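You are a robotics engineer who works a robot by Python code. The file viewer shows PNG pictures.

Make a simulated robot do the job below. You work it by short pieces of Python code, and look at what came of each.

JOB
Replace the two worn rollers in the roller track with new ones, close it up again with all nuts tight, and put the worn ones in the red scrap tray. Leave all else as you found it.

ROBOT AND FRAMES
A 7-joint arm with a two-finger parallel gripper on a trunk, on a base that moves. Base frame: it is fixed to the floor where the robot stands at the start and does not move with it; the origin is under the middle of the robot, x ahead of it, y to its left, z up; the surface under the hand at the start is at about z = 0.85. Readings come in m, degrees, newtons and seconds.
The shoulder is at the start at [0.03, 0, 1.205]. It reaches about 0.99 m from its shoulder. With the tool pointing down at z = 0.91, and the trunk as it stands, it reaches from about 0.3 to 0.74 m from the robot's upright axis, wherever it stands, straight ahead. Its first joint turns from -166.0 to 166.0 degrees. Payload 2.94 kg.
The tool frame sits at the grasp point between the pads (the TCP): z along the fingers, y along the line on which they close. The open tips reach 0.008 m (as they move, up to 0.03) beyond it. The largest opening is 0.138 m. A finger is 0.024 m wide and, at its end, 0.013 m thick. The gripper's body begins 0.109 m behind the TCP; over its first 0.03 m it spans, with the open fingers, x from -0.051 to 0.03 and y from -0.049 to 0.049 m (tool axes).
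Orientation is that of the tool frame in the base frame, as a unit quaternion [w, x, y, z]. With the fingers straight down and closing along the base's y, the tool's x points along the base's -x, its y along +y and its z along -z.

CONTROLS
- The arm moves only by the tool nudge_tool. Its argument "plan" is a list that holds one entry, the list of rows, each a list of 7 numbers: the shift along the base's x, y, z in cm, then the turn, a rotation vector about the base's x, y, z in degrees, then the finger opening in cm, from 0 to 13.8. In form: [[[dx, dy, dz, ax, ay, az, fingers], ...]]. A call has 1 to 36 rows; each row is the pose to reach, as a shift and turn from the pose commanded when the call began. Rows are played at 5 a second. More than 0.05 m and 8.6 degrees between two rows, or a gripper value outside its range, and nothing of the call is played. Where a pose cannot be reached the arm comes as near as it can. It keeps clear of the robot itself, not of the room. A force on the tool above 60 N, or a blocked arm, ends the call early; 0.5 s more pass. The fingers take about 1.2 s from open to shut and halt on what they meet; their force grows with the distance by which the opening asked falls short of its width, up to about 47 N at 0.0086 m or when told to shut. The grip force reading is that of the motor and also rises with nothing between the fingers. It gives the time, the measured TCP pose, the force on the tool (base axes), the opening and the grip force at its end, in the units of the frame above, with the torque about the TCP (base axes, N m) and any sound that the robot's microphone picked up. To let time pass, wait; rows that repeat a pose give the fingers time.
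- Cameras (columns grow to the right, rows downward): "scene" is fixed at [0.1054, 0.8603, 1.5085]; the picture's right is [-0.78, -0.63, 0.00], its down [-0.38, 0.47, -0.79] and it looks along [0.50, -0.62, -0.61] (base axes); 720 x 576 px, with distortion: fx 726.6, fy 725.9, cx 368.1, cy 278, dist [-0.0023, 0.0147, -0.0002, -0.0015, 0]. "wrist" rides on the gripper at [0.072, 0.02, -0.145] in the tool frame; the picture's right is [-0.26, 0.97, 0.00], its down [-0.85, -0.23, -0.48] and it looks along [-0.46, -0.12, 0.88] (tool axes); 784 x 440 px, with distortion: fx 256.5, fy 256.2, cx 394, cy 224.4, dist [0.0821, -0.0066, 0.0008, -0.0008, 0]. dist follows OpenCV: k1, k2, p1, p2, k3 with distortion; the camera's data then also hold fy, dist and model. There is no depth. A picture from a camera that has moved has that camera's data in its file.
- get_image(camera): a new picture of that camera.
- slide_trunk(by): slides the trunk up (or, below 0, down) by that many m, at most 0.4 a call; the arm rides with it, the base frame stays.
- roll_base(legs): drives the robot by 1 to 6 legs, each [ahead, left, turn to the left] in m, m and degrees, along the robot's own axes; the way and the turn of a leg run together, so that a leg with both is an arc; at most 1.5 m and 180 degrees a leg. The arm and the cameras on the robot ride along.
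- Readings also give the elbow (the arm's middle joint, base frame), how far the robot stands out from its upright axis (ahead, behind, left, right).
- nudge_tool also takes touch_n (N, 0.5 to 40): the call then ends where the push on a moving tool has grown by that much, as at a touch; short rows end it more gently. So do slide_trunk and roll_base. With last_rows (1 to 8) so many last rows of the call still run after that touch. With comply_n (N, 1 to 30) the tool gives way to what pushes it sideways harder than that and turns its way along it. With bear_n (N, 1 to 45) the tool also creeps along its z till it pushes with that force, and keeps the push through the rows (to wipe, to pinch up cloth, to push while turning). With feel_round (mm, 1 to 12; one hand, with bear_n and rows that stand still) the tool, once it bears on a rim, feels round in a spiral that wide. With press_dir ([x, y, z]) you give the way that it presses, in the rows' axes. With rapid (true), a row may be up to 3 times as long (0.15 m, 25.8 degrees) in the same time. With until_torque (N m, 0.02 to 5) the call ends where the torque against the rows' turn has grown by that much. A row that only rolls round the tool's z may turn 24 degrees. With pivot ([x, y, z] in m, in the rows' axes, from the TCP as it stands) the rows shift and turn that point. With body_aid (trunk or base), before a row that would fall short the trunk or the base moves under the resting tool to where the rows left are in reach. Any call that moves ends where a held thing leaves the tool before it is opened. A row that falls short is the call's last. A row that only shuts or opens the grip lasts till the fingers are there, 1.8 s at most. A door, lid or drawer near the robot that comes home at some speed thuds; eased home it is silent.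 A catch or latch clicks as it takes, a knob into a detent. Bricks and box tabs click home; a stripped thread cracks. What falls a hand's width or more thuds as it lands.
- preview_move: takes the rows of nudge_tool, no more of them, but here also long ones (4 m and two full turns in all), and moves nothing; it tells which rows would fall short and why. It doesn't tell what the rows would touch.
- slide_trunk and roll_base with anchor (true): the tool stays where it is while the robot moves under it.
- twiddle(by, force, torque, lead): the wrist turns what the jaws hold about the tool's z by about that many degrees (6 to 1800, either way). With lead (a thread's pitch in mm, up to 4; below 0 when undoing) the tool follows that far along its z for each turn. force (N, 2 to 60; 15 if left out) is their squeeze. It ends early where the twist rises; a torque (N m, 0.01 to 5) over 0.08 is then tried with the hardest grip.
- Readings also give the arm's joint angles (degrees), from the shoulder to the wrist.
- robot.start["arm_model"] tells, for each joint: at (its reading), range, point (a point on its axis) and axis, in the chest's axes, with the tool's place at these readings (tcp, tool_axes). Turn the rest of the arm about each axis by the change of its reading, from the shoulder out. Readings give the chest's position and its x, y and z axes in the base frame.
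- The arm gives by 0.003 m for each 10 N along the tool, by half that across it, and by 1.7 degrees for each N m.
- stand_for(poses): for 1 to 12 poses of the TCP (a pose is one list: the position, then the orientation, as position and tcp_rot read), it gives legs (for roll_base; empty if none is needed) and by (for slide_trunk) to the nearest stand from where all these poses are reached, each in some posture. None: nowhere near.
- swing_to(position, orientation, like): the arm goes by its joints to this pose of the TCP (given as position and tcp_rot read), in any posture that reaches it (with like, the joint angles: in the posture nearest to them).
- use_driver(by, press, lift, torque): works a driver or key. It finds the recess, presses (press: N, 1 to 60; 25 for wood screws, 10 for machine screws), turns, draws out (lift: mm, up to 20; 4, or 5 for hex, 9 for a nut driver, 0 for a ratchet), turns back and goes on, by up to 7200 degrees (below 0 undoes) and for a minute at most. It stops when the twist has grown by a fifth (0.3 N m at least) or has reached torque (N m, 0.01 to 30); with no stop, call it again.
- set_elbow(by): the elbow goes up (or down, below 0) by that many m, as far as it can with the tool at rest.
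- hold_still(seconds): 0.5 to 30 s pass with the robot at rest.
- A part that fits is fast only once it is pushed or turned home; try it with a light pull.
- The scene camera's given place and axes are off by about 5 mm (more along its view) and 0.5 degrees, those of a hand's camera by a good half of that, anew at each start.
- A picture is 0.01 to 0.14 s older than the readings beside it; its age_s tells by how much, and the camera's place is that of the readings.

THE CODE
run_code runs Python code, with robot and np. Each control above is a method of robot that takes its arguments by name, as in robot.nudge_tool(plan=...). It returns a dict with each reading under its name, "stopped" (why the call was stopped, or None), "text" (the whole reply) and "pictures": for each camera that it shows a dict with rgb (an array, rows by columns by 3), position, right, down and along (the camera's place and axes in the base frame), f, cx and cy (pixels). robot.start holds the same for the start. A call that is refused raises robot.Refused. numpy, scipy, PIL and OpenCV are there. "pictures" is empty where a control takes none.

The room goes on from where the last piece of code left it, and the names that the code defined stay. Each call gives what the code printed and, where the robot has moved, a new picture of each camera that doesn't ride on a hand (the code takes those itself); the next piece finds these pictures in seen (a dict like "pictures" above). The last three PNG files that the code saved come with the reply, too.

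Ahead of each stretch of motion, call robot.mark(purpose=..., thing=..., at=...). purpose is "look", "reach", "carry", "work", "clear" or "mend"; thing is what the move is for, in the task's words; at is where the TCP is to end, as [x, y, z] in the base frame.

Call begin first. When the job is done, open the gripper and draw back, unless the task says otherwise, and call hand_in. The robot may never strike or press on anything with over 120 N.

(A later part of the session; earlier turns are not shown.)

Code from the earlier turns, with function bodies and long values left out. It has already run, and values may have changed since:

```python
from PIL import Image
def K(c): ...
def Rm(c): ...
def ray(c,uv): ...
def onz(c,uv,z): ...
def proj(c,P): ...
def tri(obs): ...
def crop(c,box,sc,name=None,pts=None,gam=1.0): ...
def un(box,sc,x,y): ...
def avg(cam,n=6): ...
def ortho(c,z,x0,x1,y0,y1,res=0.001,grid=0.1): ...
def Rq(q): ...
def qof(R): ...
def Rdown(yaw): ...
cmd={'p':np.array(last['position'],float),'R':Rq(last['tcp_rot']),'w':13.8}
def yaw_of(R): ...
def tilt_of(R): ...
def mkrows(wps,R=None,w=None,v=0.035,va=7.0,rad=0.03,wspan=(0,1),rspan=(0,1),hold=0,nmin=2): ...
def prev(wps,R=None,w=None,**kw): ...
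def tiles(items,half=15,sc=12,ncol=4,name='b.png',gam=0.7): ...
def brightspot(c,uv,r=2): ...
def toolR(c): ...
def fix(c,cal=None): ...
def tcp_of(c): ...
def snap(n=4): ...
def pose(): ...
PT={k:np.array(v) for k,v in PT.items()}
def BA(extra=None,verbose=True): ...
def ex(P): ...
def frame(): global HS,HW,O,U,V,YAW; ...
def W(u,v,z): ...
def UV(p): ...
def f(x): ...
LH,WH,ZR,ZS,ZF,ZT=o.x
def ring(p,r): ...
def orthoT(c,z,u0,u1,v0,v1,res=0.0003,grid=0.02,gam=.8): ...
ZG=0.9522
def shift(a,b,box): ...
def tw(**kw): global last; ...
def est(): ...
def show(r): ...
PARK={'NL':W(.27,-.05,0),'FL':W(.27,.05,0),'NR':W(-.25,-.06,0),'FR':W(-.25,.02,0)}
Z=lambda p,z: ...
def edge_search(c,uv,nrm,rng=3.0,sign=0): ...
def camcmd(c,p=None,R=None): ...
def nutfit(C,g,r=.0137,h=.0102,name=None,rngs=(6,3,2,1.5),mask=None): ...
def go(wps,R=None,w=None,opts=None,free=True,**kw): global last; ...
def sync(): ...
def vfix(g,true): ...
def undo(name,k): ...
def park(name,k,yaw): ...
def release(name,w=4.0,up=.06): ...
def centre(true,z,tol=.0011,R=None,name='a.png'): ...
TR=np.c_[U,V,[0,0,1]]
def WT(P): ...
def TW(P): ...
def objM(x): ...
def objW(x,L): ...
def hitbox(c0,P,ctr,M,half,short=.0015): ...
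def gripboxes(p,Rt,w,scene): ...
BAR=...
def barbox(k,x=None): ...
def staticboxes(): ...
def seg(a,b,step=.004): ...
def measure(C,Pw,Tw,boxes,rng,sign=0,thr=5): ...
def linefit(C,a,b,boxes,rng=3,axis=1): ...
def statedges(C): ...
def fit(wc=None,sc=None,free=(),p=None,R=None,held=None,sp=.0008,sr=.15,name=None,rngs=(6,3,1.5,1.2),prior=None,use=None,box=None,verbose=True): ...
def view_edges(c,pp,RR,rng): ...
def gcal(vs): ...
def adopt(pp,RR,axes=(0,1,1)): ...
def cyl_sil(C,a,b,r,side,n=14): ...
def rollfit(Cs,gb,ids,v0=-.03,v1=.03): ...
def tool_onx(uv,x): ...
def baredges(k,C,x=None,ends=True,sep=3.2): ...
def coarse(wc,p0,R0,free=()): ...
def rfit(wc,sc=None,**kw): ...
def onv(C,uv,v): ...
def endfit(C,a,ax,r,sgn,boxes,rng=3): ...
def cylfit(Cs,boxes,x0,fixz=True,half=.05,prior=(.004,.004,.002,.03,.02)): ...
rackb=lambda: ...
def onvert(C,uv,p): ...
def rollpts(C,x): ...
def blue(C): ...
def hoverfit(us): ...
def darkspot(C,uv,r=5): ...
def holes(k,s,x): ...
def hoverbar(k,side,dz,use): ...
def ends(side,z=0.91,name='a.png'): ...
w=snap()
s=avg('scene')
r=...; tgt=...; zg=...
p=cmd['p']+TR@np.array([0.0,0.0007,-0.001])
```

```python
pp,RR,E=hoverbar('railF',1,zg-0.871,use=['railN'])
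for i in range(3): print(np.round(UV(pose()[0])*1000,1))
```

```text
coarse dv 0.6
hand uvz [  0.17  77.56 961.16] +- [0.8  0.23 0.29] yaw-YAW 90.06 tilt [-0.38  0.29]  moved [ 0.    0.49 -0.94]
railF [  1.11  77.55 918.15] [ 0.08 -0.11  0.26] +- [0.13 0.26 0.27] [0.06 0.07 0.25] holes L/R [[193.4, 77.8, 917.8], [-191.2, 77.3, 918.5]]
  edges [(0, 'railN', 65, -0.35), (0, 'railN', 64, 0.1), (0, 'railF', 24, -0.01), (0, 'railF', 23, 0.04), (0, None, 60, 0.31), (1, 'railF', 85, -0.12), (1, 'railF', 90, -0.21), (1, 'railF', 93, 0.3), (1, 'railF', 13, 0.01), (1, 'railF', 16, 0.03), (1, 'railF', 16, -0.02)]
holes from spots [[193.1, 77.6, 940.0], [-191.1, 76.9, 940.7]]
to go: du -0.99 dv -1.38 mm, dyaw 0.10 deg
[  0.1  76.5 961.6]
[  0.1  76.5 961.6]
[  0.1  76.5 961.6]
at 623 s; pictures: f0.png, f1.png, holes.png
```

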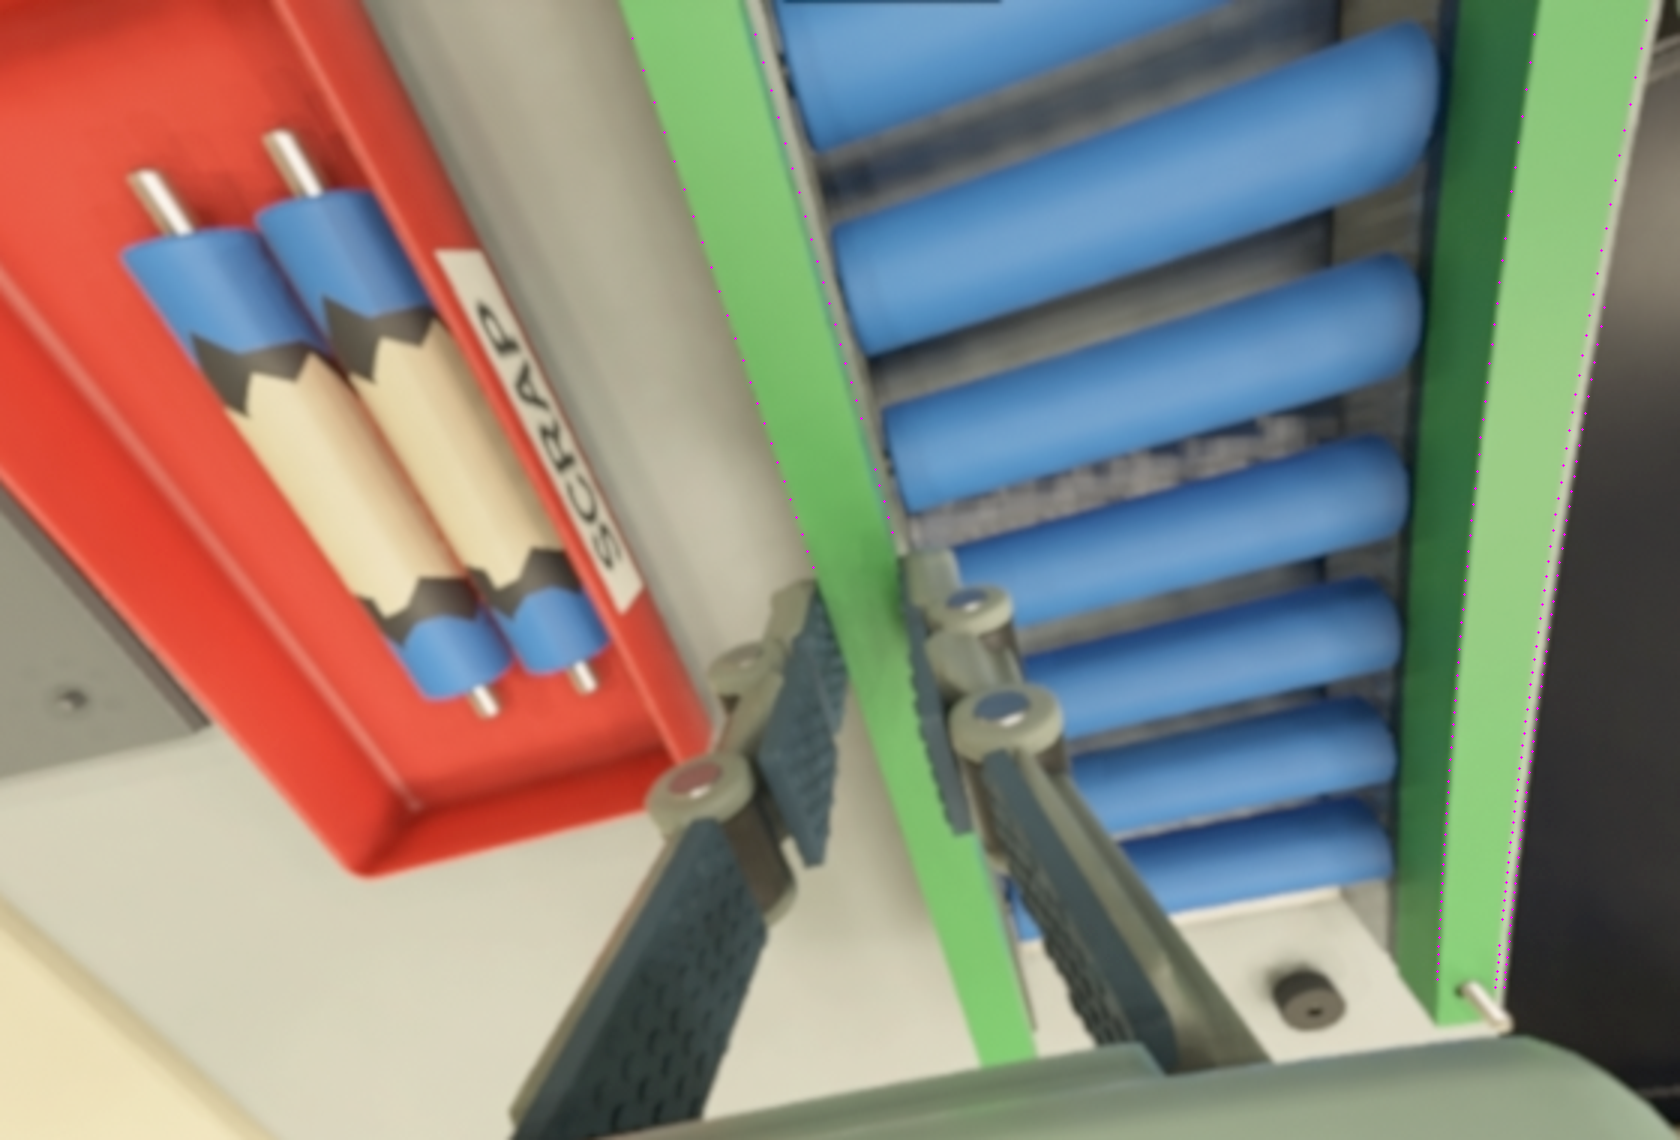

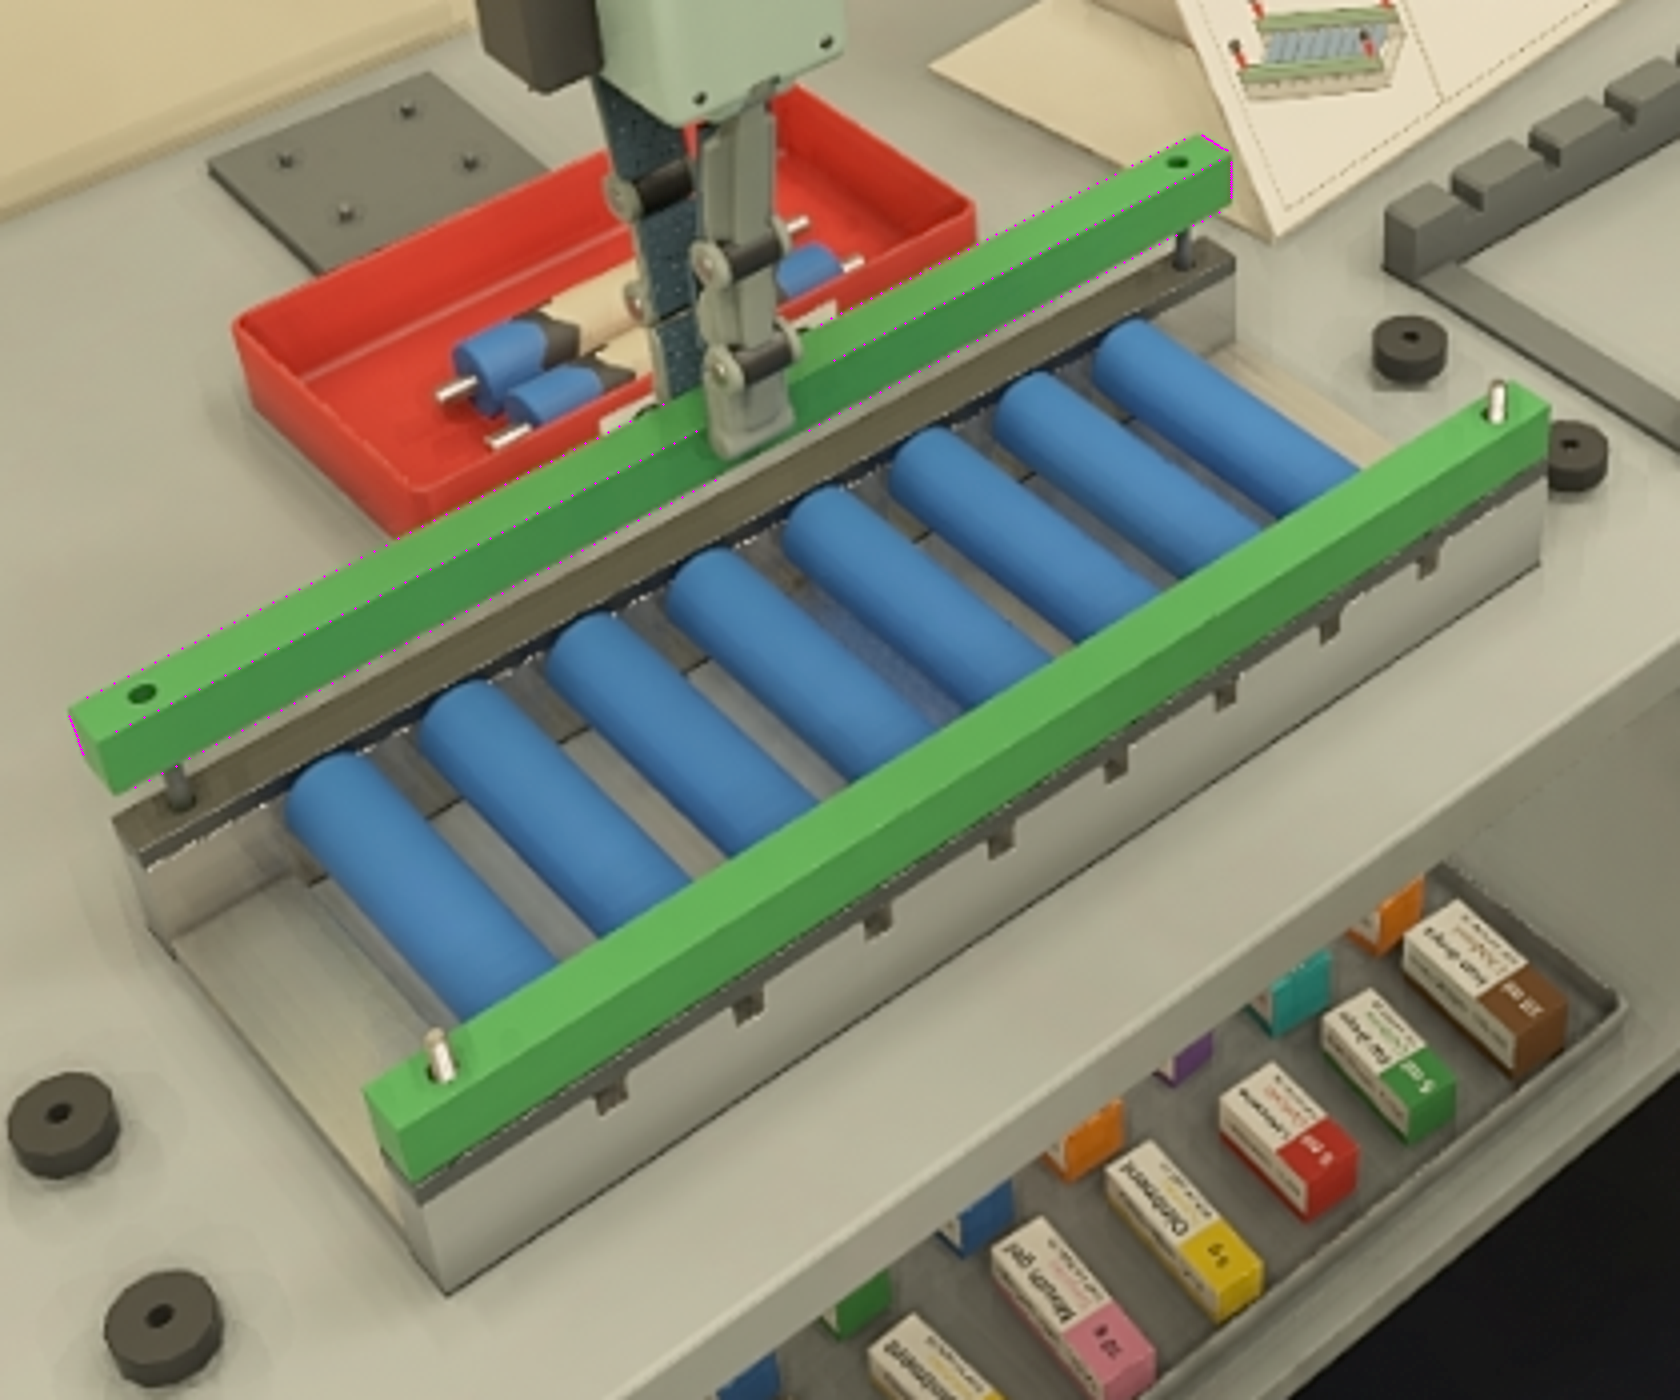

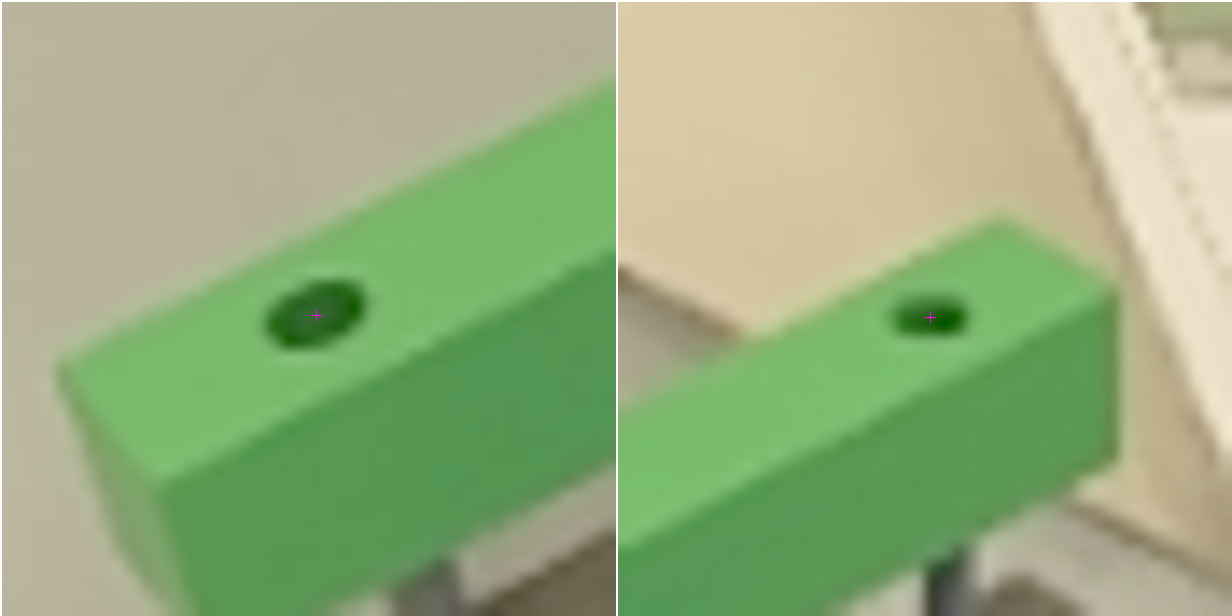

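```python
d=TR@np.array([-0.0008,-0.0008,0])*100
rows=[[float(d[0]*min(1,(i+1)/2)),float(d[1]*min(1,(i+1)/2)),0,0,0,0,0] for i in range(20)]
r=robot.nudge_tool(plan=[rows],bear_n=4); last=r; show(r); sync()
ends(1,0.915)
```

```text
t 627.1 est [0.6715 0.4269 0.9402] uv [ -1.6  76.5 940.2] cmd [  0.2  76.5 962.1] yaw 81.99 tilt [-0.1   0.14] F [-0.3, 0.4, 1.3] M [0.0, 0.02, 0.05] w 0.0179 g 46.7 J [-3.8, 50.0, 23.6, 84.2, -23.1, 50.8, -55.1] stop: None
    ['mean force: [-0.12, -0.17, -0.32]']
at 627 s; pictures: scene, a.png
```

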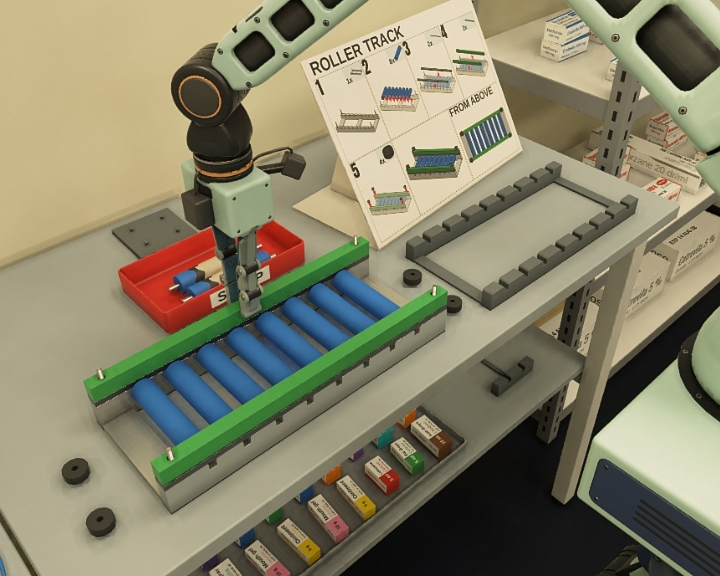

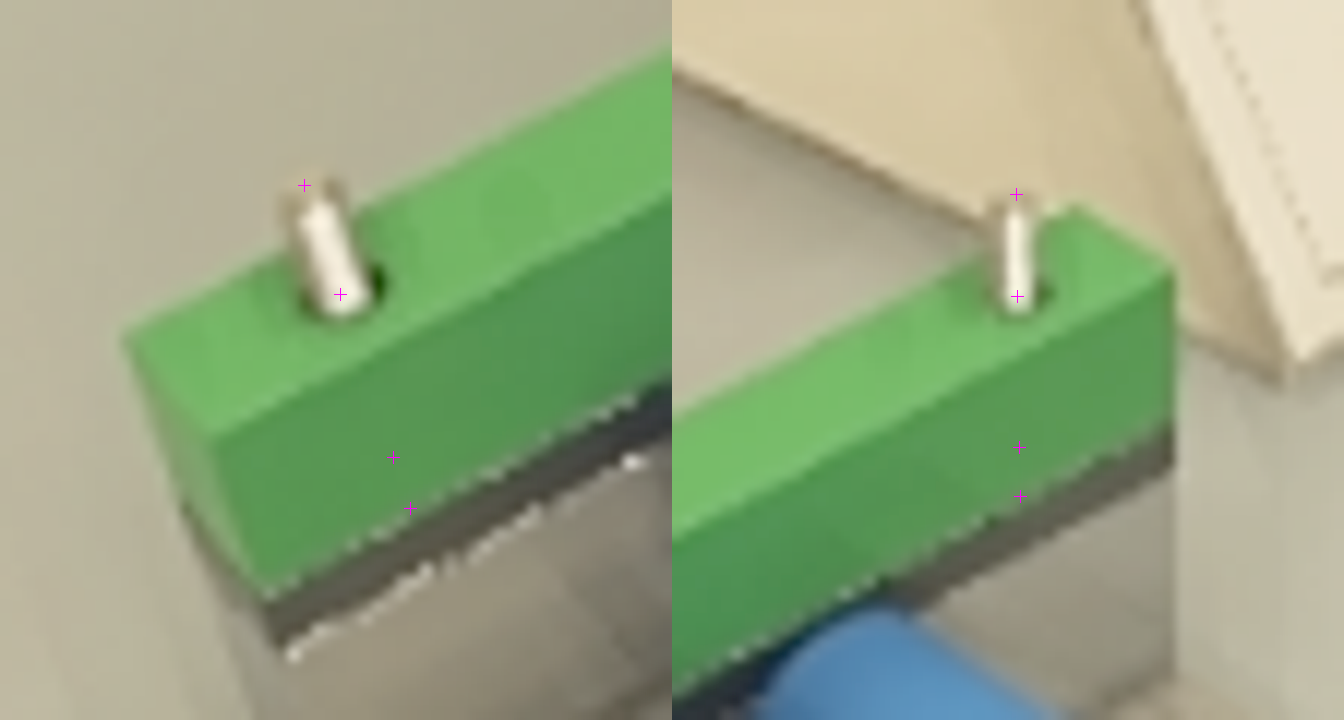

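```python
BAR['railF']['x']=np.array([-0.0005,0.0762,ZS,0,0,0])
print(PARK, PT, ZG)
s=avg('scene',8); C=fix(s); T=[]; NP={}
for k,p in PARK.items():
    P=Z(p,0.8648); uv=darkspot(C,proj(C,P)[0],4); NP[k]=onz(C,uv,0.8648); T.append((C,uv)); print(k,np.round(UV(NP[k])*1000,1),np.round(UV(p)*1000,1))
tiles(T,half=22,sc=12,ncol=4,name='a.png')
```

```text
{'NL': array([0.5846, 0.7135, 0.    ]), 'FL': array([0.6577, 0.6951, 0.    ]), 'NR': array([0.5013, 0.2002, 0.    ]), 'FR': array([0.5805, 0.1889, 0.    ])} {'NL': array([0.548 , 0.6403, 0.9345]), 'NR': array([0.4937, 0.2594, 0.9344]), 'FL': array([0.6982, 0.6189, 0.9345]), 'FR': array([0.644 , 0.2381, 0.9343]), 'pd50': array([ 0.013 ,  0.0391, -0.0076]), 'pp50': array([ 0.0129,  0.0402, -0.0476]), 'tip50': array([0.0118, 0.0258, 0.0297]), 'pdO': array([ 0.013 ,  0.083 , -0.0293]), 'ppO': array([ 0.0128,  0.0842, -0.0694]), 'tipO': array([0.0118, 0.07  , 0.008 ])} 0.9522
NL [270.1 -51.5 864.8] [270. -50.   0.]
FL [261.3  25.4 864.8] [262.  25.   0.]
NR [-249.7  -60.9  864.8] [-250.  -60.    0.]
FR [-252.1   19.2  864.8] [-250.   20.    0.]
at 627 s; pictures: none, as the robot has not moved
```

```python
release('far green rail',w=2.8,up=.03)
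k='FL'; q=NP[k]
robot.mark(purpose='reach',thing='far-left nut',at=Z(q,0.882).tolist())
go([Z(cmd['p'],0.978),Z(q,0.978),Z(q,0.900)],Rdown(YAW+100),w=4.0,wspan=(.1,.6),rspan=(.1,.8),rad=.025,hold=1)
w=snap(); g=nutfit(camcmd(w),q,name='a.png'); print(g, 'nut - hand (uv mm)',np.round(TR.T@(g[0]-cmd['p'])*1000,2))
Image.fromarray(w['rgb']).resize((1568,880),Image.LANCZOS).save('w.png')
```

```text
t 628.3 est [0.6715 0.4268 0.9402] uv [ -1.7  76.5 940.2] cmd [ -1.6  76.5 940.2] yaw 81.99 tilt [-0.1   0.15] F [0.1, -0.1, -0.3] M [0.0, -0.01, 0.0] w 0.0284 g 0.1 J [-3.7, 49.9, 23.6, 84.2, -23.1, 50.8, -55.1] stop: None
    ['mean force: [-0.28, 0.04, 0.28]']
t 631.3 est [0.657  0.6955 0.8976] uv [262.3  24.3 897.6] cmd [261.8  24.8 898.8] yaw 92.03 tilt [ 0.2  -0.05] F [-0.3, 0.7, 0.0] M [-0.03, -0.03, -0.02] w 0.0397 g 0.1 J [-32.5, 68.9, 23.9, 52.3, -25.3, 62.8, -46.0] stop: None
(array([0.658 , 0.6945, 0.8648]), np.float64(0.13), 74, 0.13) nut - hand (uv mm) [ -0.36   0.56 -33.98]
at 631 s; pictures: scene, a.png, w.png
```

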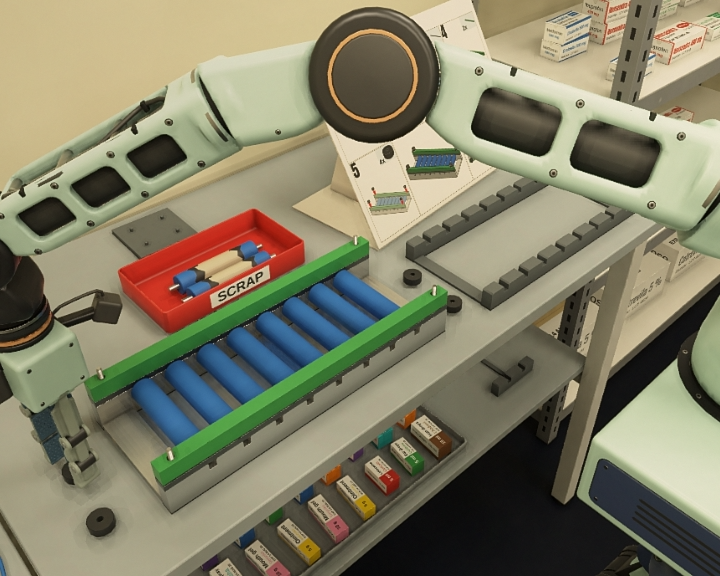

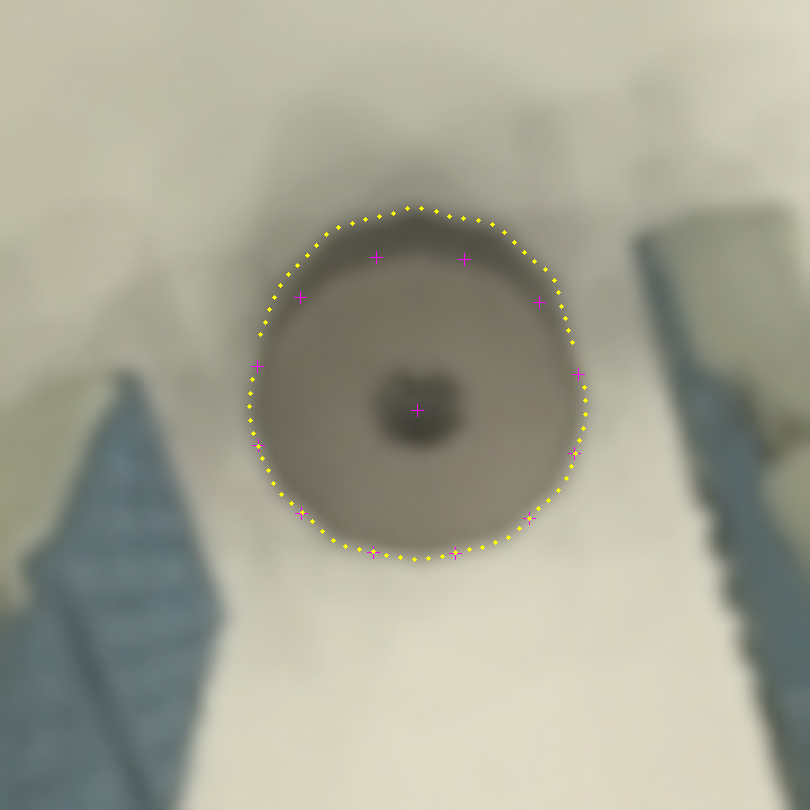

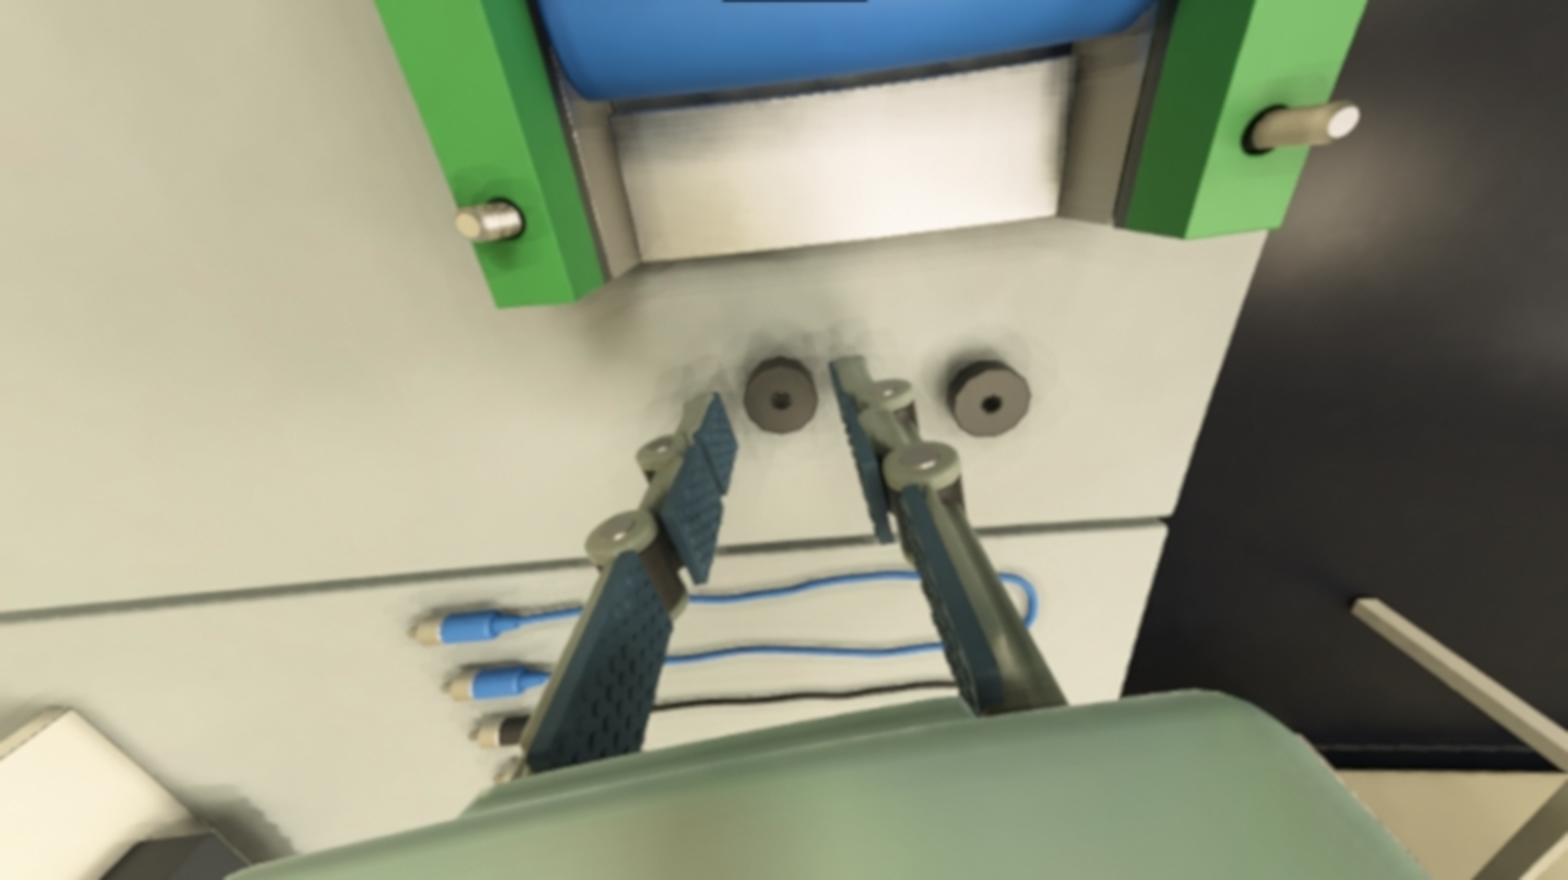

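```python
vfix(g[0],q)
r=go([Z(cmd['p']+0.6*(q-cmd['p']),0.8825)],v=.008,opts=dict(touch_n=4),free=False)
def inhand(name=None,zt=None,w=None):
    """nut top centre in the tool frame, from the hole and rim in the wrist picture"""
    w=w or snap(); C=camcmd(w); Rt=cmd['R'].as_matrix(); P=cmd['p']+Rt@np.array([0,0,zt])
    g=nutfit(C,P,name=name,rngs=(4,2.5,1.5),mask=lambda L:np.abs(L@Rt[:,1])<0.0105)
    uv=darkspot(C,proj(C,g[0])[0],8); h=onz(C,uv,P[2])
    a=Rt.T@(g[0]-cmd['p']); b=Rt.T@(h-cmd['p']); print('in hand (tool mm) rim',np.round(a*1000,2),g[1:],'hole',np.round(b*1000,2)); return a
if not r['stopped']:
    r=go([cmd['p']],w=0,nmin=2); zt=est()[0][2]-0.8648
    off=inhand('a.png',zt)
    tgt=Z(PT[k],0.933+0.016+zt+0.022)-Z(cmd['R'].apply(off),0)
    robot.mark(purpose='carry',thing='far-left nut',at=Z(tgt,ZG+.004).tolist())
    go([Z(cmd['p'],0.995),Z(tgt,0.995),tgt],rad=.02,v=.03,hold=1)
    w=snap(); s=avg('scene')
    crop(camcmd(w),(310,130,470,270),6,'b.png',pts=np.array([Z(PT[k],0.933),Z(PT[k],ZR)]),gam=.8)
    C=fix(s); cu=proj(C,PT[k])[0]; crop(C,(int(cu[0])-50,int(cu[1])-60,int(cu[0])+50,int(cu[1])+30),9,'c.png',pts=np.array([Z(PT[k],z) for z in (ZR,0.933,0.955,0.971)]),gam=.8)
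```

```text
vision shift mm [0.04 0.18]
t 632.6 est [0.6584 0.6945 0.8817] uv [261.5  25.8 881.7] cmd [261.4  25.1 882.5] yaw 91.95 tilt [0.22 0.02] F [0.4, 0.7, 0.3] M [0.0, 0.02, 0.0] w 0.0397 g 0.1 J [-32.6, 70.4, 23.6, 52.1, -25.5, 61.5, -45.9] stop: None
t 633.8 est [0.6584 0.6945 0.8815] uv [261.5  25.8 881.5] cmd [261.4  25.1 882.5] yaw 91.99 tilt [0.22 0.02] F [0.2, -0.6, 0.4] M [0.0, -0.01, 0.0] w 0.0266 g 45.3 J [-32.7, 70.4, 23.6, 52.1, -25.5, 61.5, -45.9] stop: None
    ['mean force: [0.21, 0.06, 0.17]']
in hand (tool mm) rim [ 0.2  -0.3  16.66] (np.float64(0.13), 40, 0.13) hole [ 0.23 -0.16 16.66]
t 636.3 est [0.6978 0.6189 0.9863] uv [192.3  75.5 986.3] cmd [192.5  75.5 987.2] yaw 92.01 tilt [ 0.12 -0.01] F [0.1, 0.2, -0.5] M [-0.05, -0.02, 0.05] w 0.0266 g 44.9 J [-24.4, 60.5, 24.8, 54.1, -23.1, 69.3, -54.0] stop: None
at 636 s; pictures: scene, a.png, b.png, c.png
```

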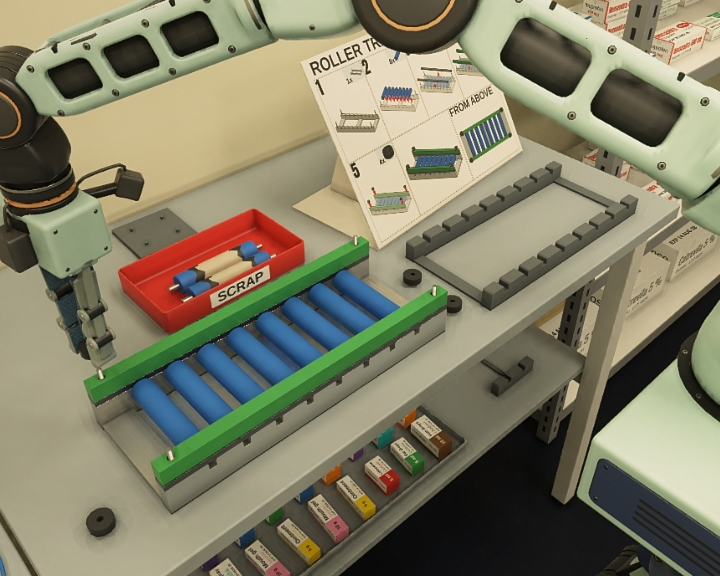

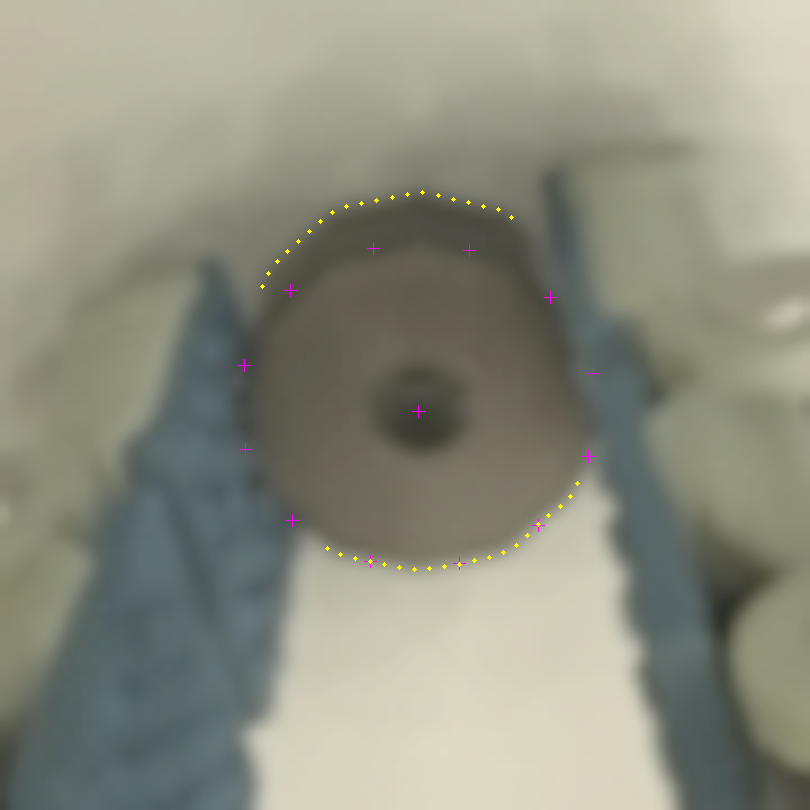

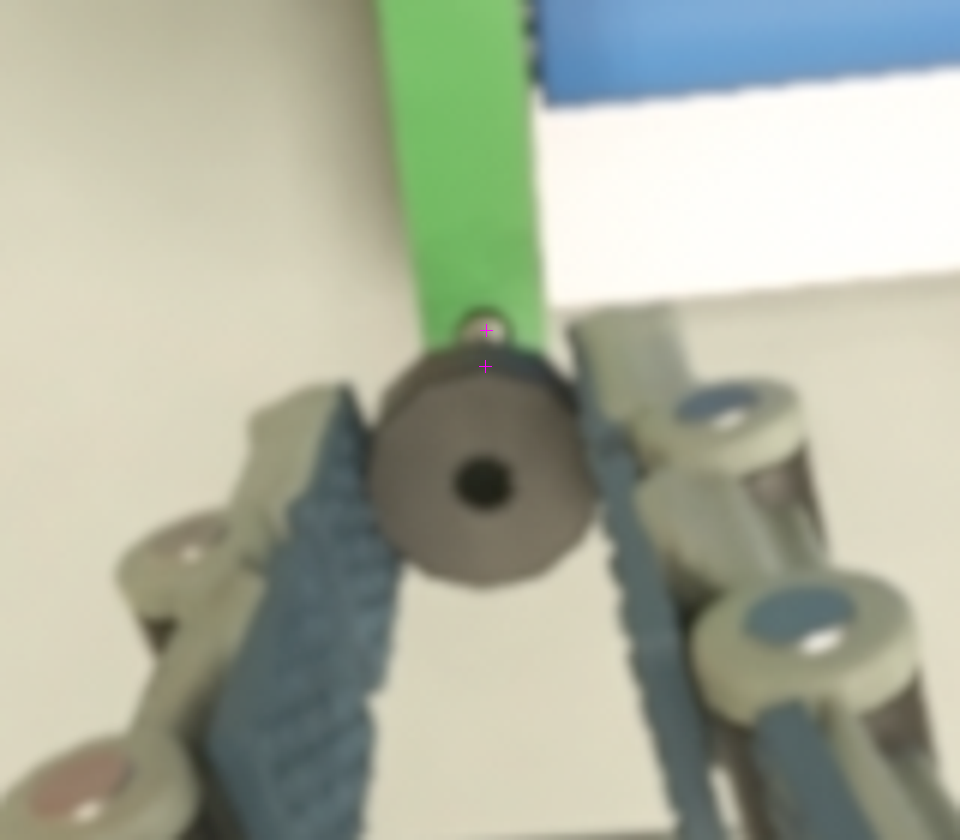

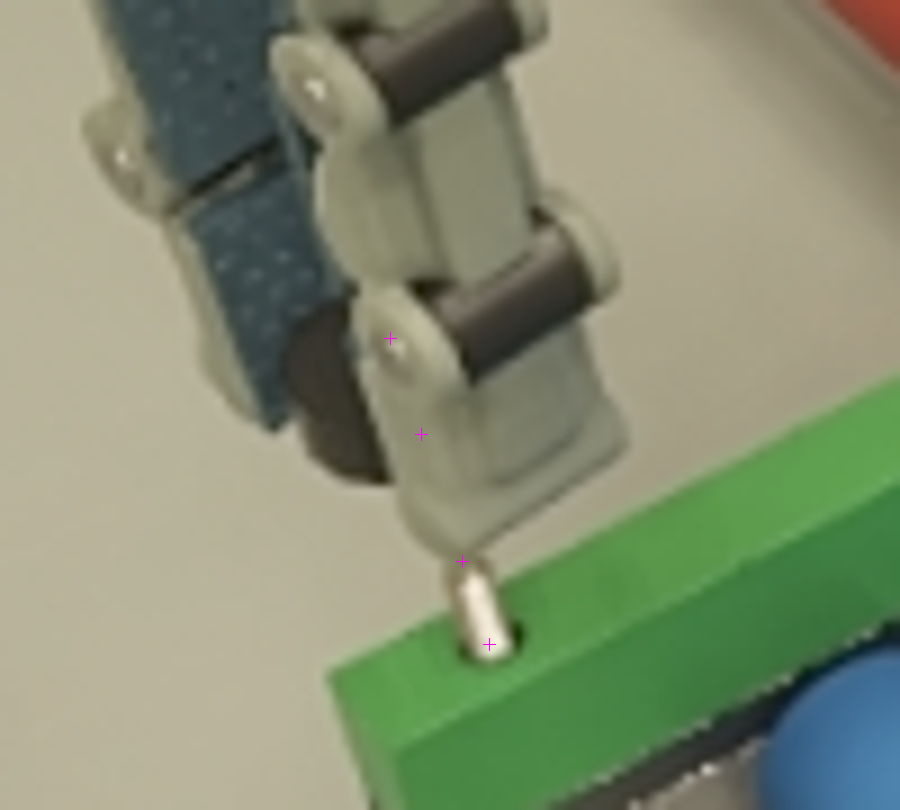

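```python
r=go([Z(cmd['p'],0.953)],v=.005,opts=dict(touch_n=4),free=False)
w=snap(); s=avg('scene')
crop(camcmd(w),(310,130,470,270),6,'b.png',pts=np.array([Z(PT[k],0.933),Z(PT[k],ZR)]),gam=.8)
C=fix(s); cu=proj(C,PT[k])[0]; crop(C,(int(cu[0])-50,int(cu[1])-60,int(cu[0])+50,int(cu[1])+30),9,'c.png',gam=.8);
```

```text
t 638.8 est [0.6985 0.6195 0.9555] uv [192.9  76.  955.5] cmd [192.5  75.5 955.5] yaw 92.04 tilt [0.16 0.02] F [-0.3, -0.1, -0.5] M [0.01, 0.03, 0.01] w 0.0266 g 44.6 J [-24.6, 63.0, 24.2, 54.5, -23.5, 66.4, -53.8] stop: stopped in row 10: the force on the tool changed by as much as was asked; the commanded pose now lies on the row's line, as far along as the tool got
    ["stopped in row 10: the force on the tool changed by as much as was asked; the commanded pose now lies on the row's line, as far along as the tool got"]
at 639 s; pictures: scene, b.png, c.png
```

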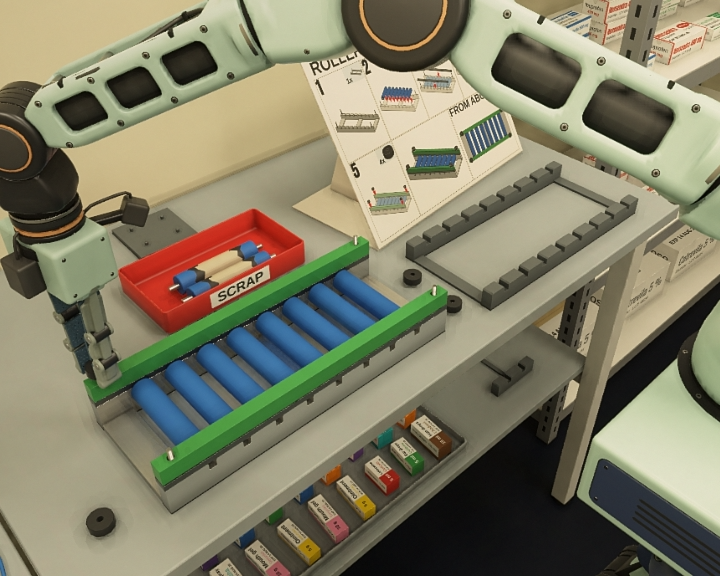

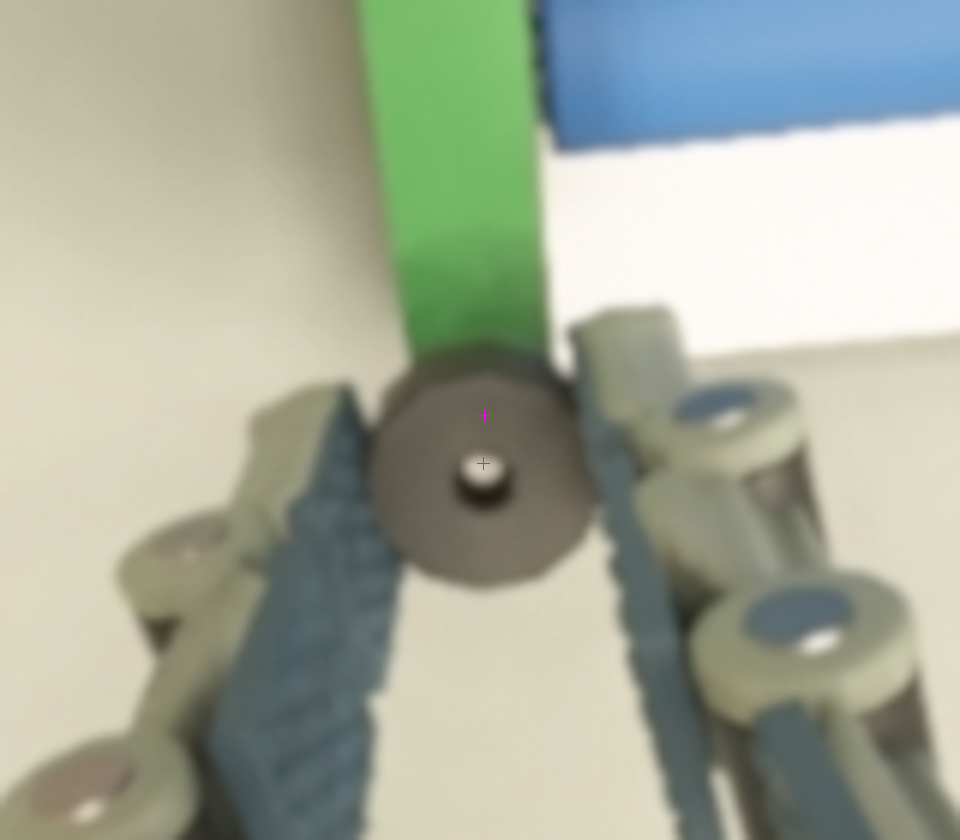

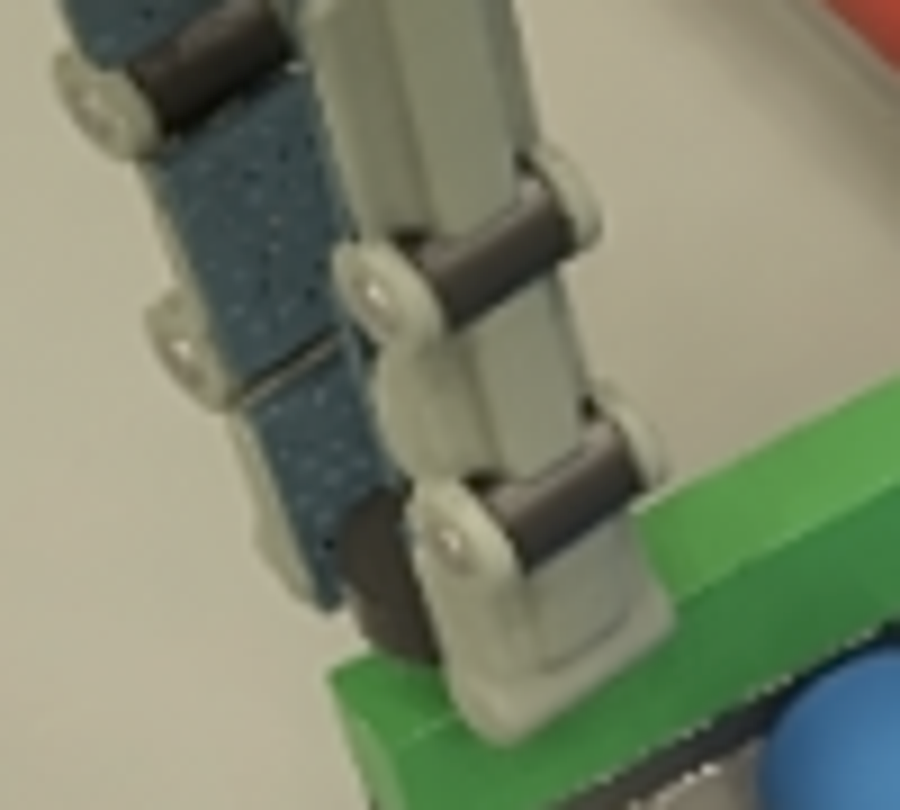

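```python
robot.mark(purpose='work',thing='far-left nut',at=Z(PT[k],ZG-.001).tolist())
r=tw(by=1800,force=15,torque=0.7,lead=1.0)
print(r['text'])
w=snap(); sync(); cmd['w']=r['width']*100
crop(camcmd(w),(310,130,470,270),6,'b.png',pts=np.array([Z(PT[k],0.933),Z(PT[k],ZR)]),gam=.8);
```

```text
t 697.1 est [0.6983 0.6187 0.9505] uv [192.1  76.  950.5] cmd [192.5  75.5 955.5] yaw -138.31 tilt [-0.66 -0.49] F [0.7, 0.0, 1.0] M [-0.02, 0.04, -0.04] w 0.0397 g 0.0 J [-45.0, 64.0, -22.8, 52.7, 22.0, 67.7, 156.0] stop: None
    ['mean force: [-0.1, -0.07, 0.13]', 'fingers rolled: 1130.0', 'strokes: 7']
    read [0.6978, 0.6191, 0.9512] yaw -138.42
t: 697.1
position: [0.6978, 0.6191, 0.9512]
tcp_rot: [0.002, 0.935, 0.355, -0.007]
ft_force: [0.7, 0.0, 1.0]
mean force: [-0.1, -0.07, 0.13]
moment: [-0.02, 0.04, -0.04]
width: 0.0397
gripper_force: 0.0
joint angles: [-45.0, 64.0, -22.8, 52.7, 22.0, 67.7, 156.0]
elbow: [0.3842, 0.5042, 1.3329]
trunk travel left (down, up): [-0.421, 0.032]
robot x, y, heading: [0.0808, 0.3146, -8.1]
stands out: [0.658, 0.283, 0.445, 0.283]
chest position: [0.0803, 0.3177, 1.2001]
chest axes: [[0.9909, -0.1344, 0.0], [0.1344, 0.9909, 0.0], [0.0, 0.0, 1.0]]
fingers rolled: 1130.0
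strokes: 7
at 697 s; pictures: scene, b.png
```

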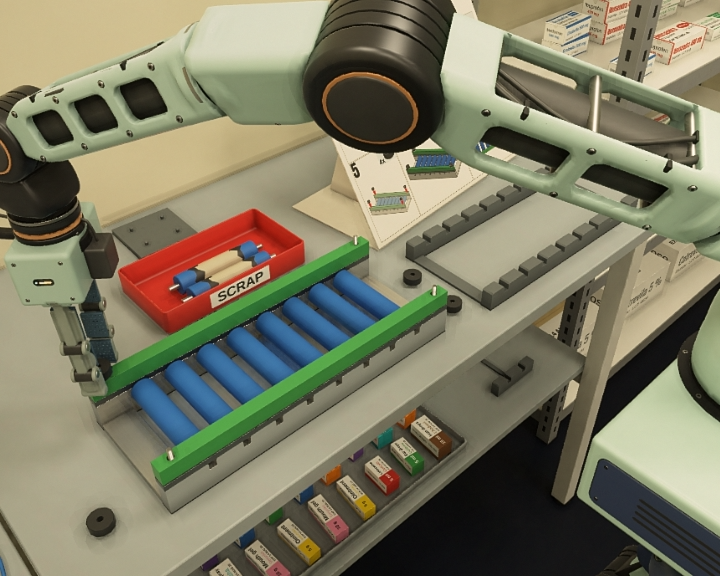

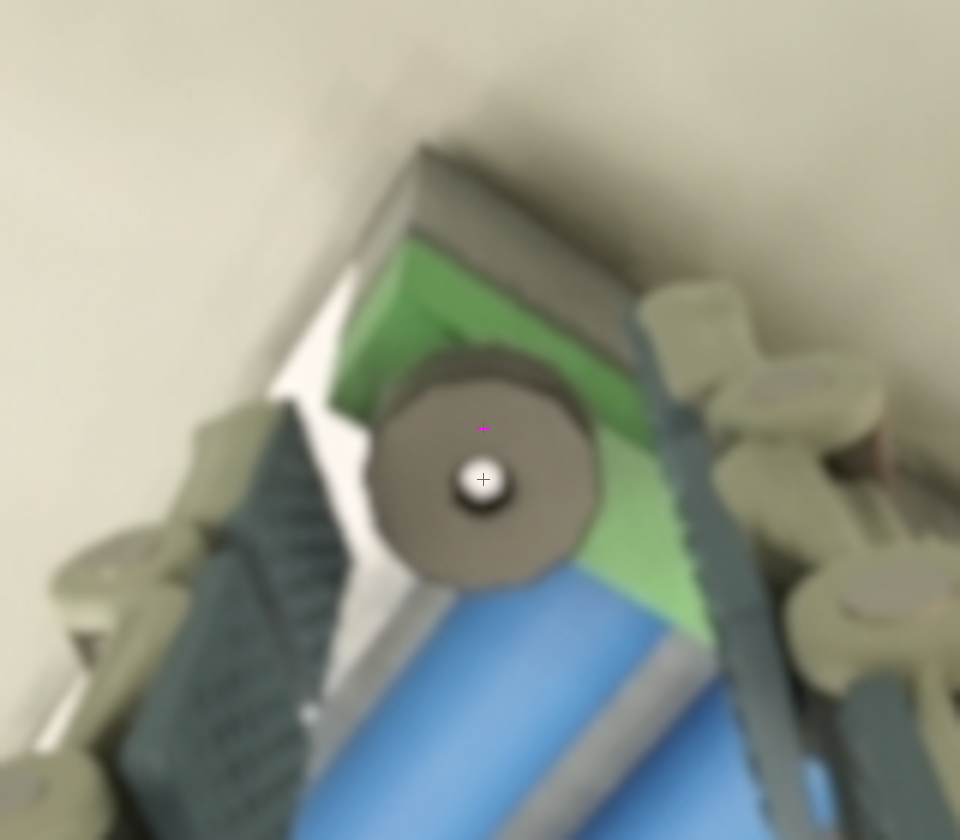

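```python
r=tw(by=1080,force=15,torque=0.7,lead=1.0)
print(r['text'])
w=snap(); sync(); cmd['w']=r['width']*100
crop(camcmd(w),(310,130,470,270),6,'b.png',pts=np.array([Z(PT[k],0.933),Z(PT[k],ZR)]),gam=.8);
```

```text
t 735.8 est [0.6995 0.6197 0.9498] uv [193.3  77.1 949.8] cmd [192.1  76.  950.5] yaw 27.41 tilt [-0.56 -0.59] F [0.1, -0.1, 0.1] M [0.02, -0.02, -0.04] w 0.0388 g 0.2 J [-32.1, 62.6, 7.3, 52.4, -7.4, 66.3, 3.4] stop: the twist at the wrist rose to the torque asked for
    ['mean force: [0.38, 0.22, 0.2]', 'fingers rolled: 363.0', 'strokes: 5']
    read [0.6994, 0.6194, 0.9491] yaw 27.30
t: 735.8
position: [0.6994, 0.6194, 0.9491]
tcp_rot: [-0.006, -0.236, 0.972, -0.004]
ft_force: [0.1, -0.1, 0.1]
mean force: [0.38, 0.22, 0.2]
moment: [0.02, -0.02, -0.04]
width: 0.0388
gripper_force: 0.2
joint angles: [-32.1, 62.6, 7.3, 52.4, -7.4, 66.3, 3.4]
elbow: [0.414, 0.4572, 1.3391]
trunk travel left (down, up): [-0.421, 0.032]
robot x, y, heading: [0.0808, 0.3146, -8.1]
stands out: [0.625, 0.283, 0.44, 0.283]
chest position: [0.0803, 0.3177, 1.2001]
chest axes: [[0.9909, -0.1344, 0.0], [0.1344, 0.9909, 0.0], [0.0, 0.0, 1.0]]
fingers rolled: 363.0
strokes: 5
stopped: the twist at the wrist rose to the torque asked for
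at 736 s; pictures: scene, b.png
```

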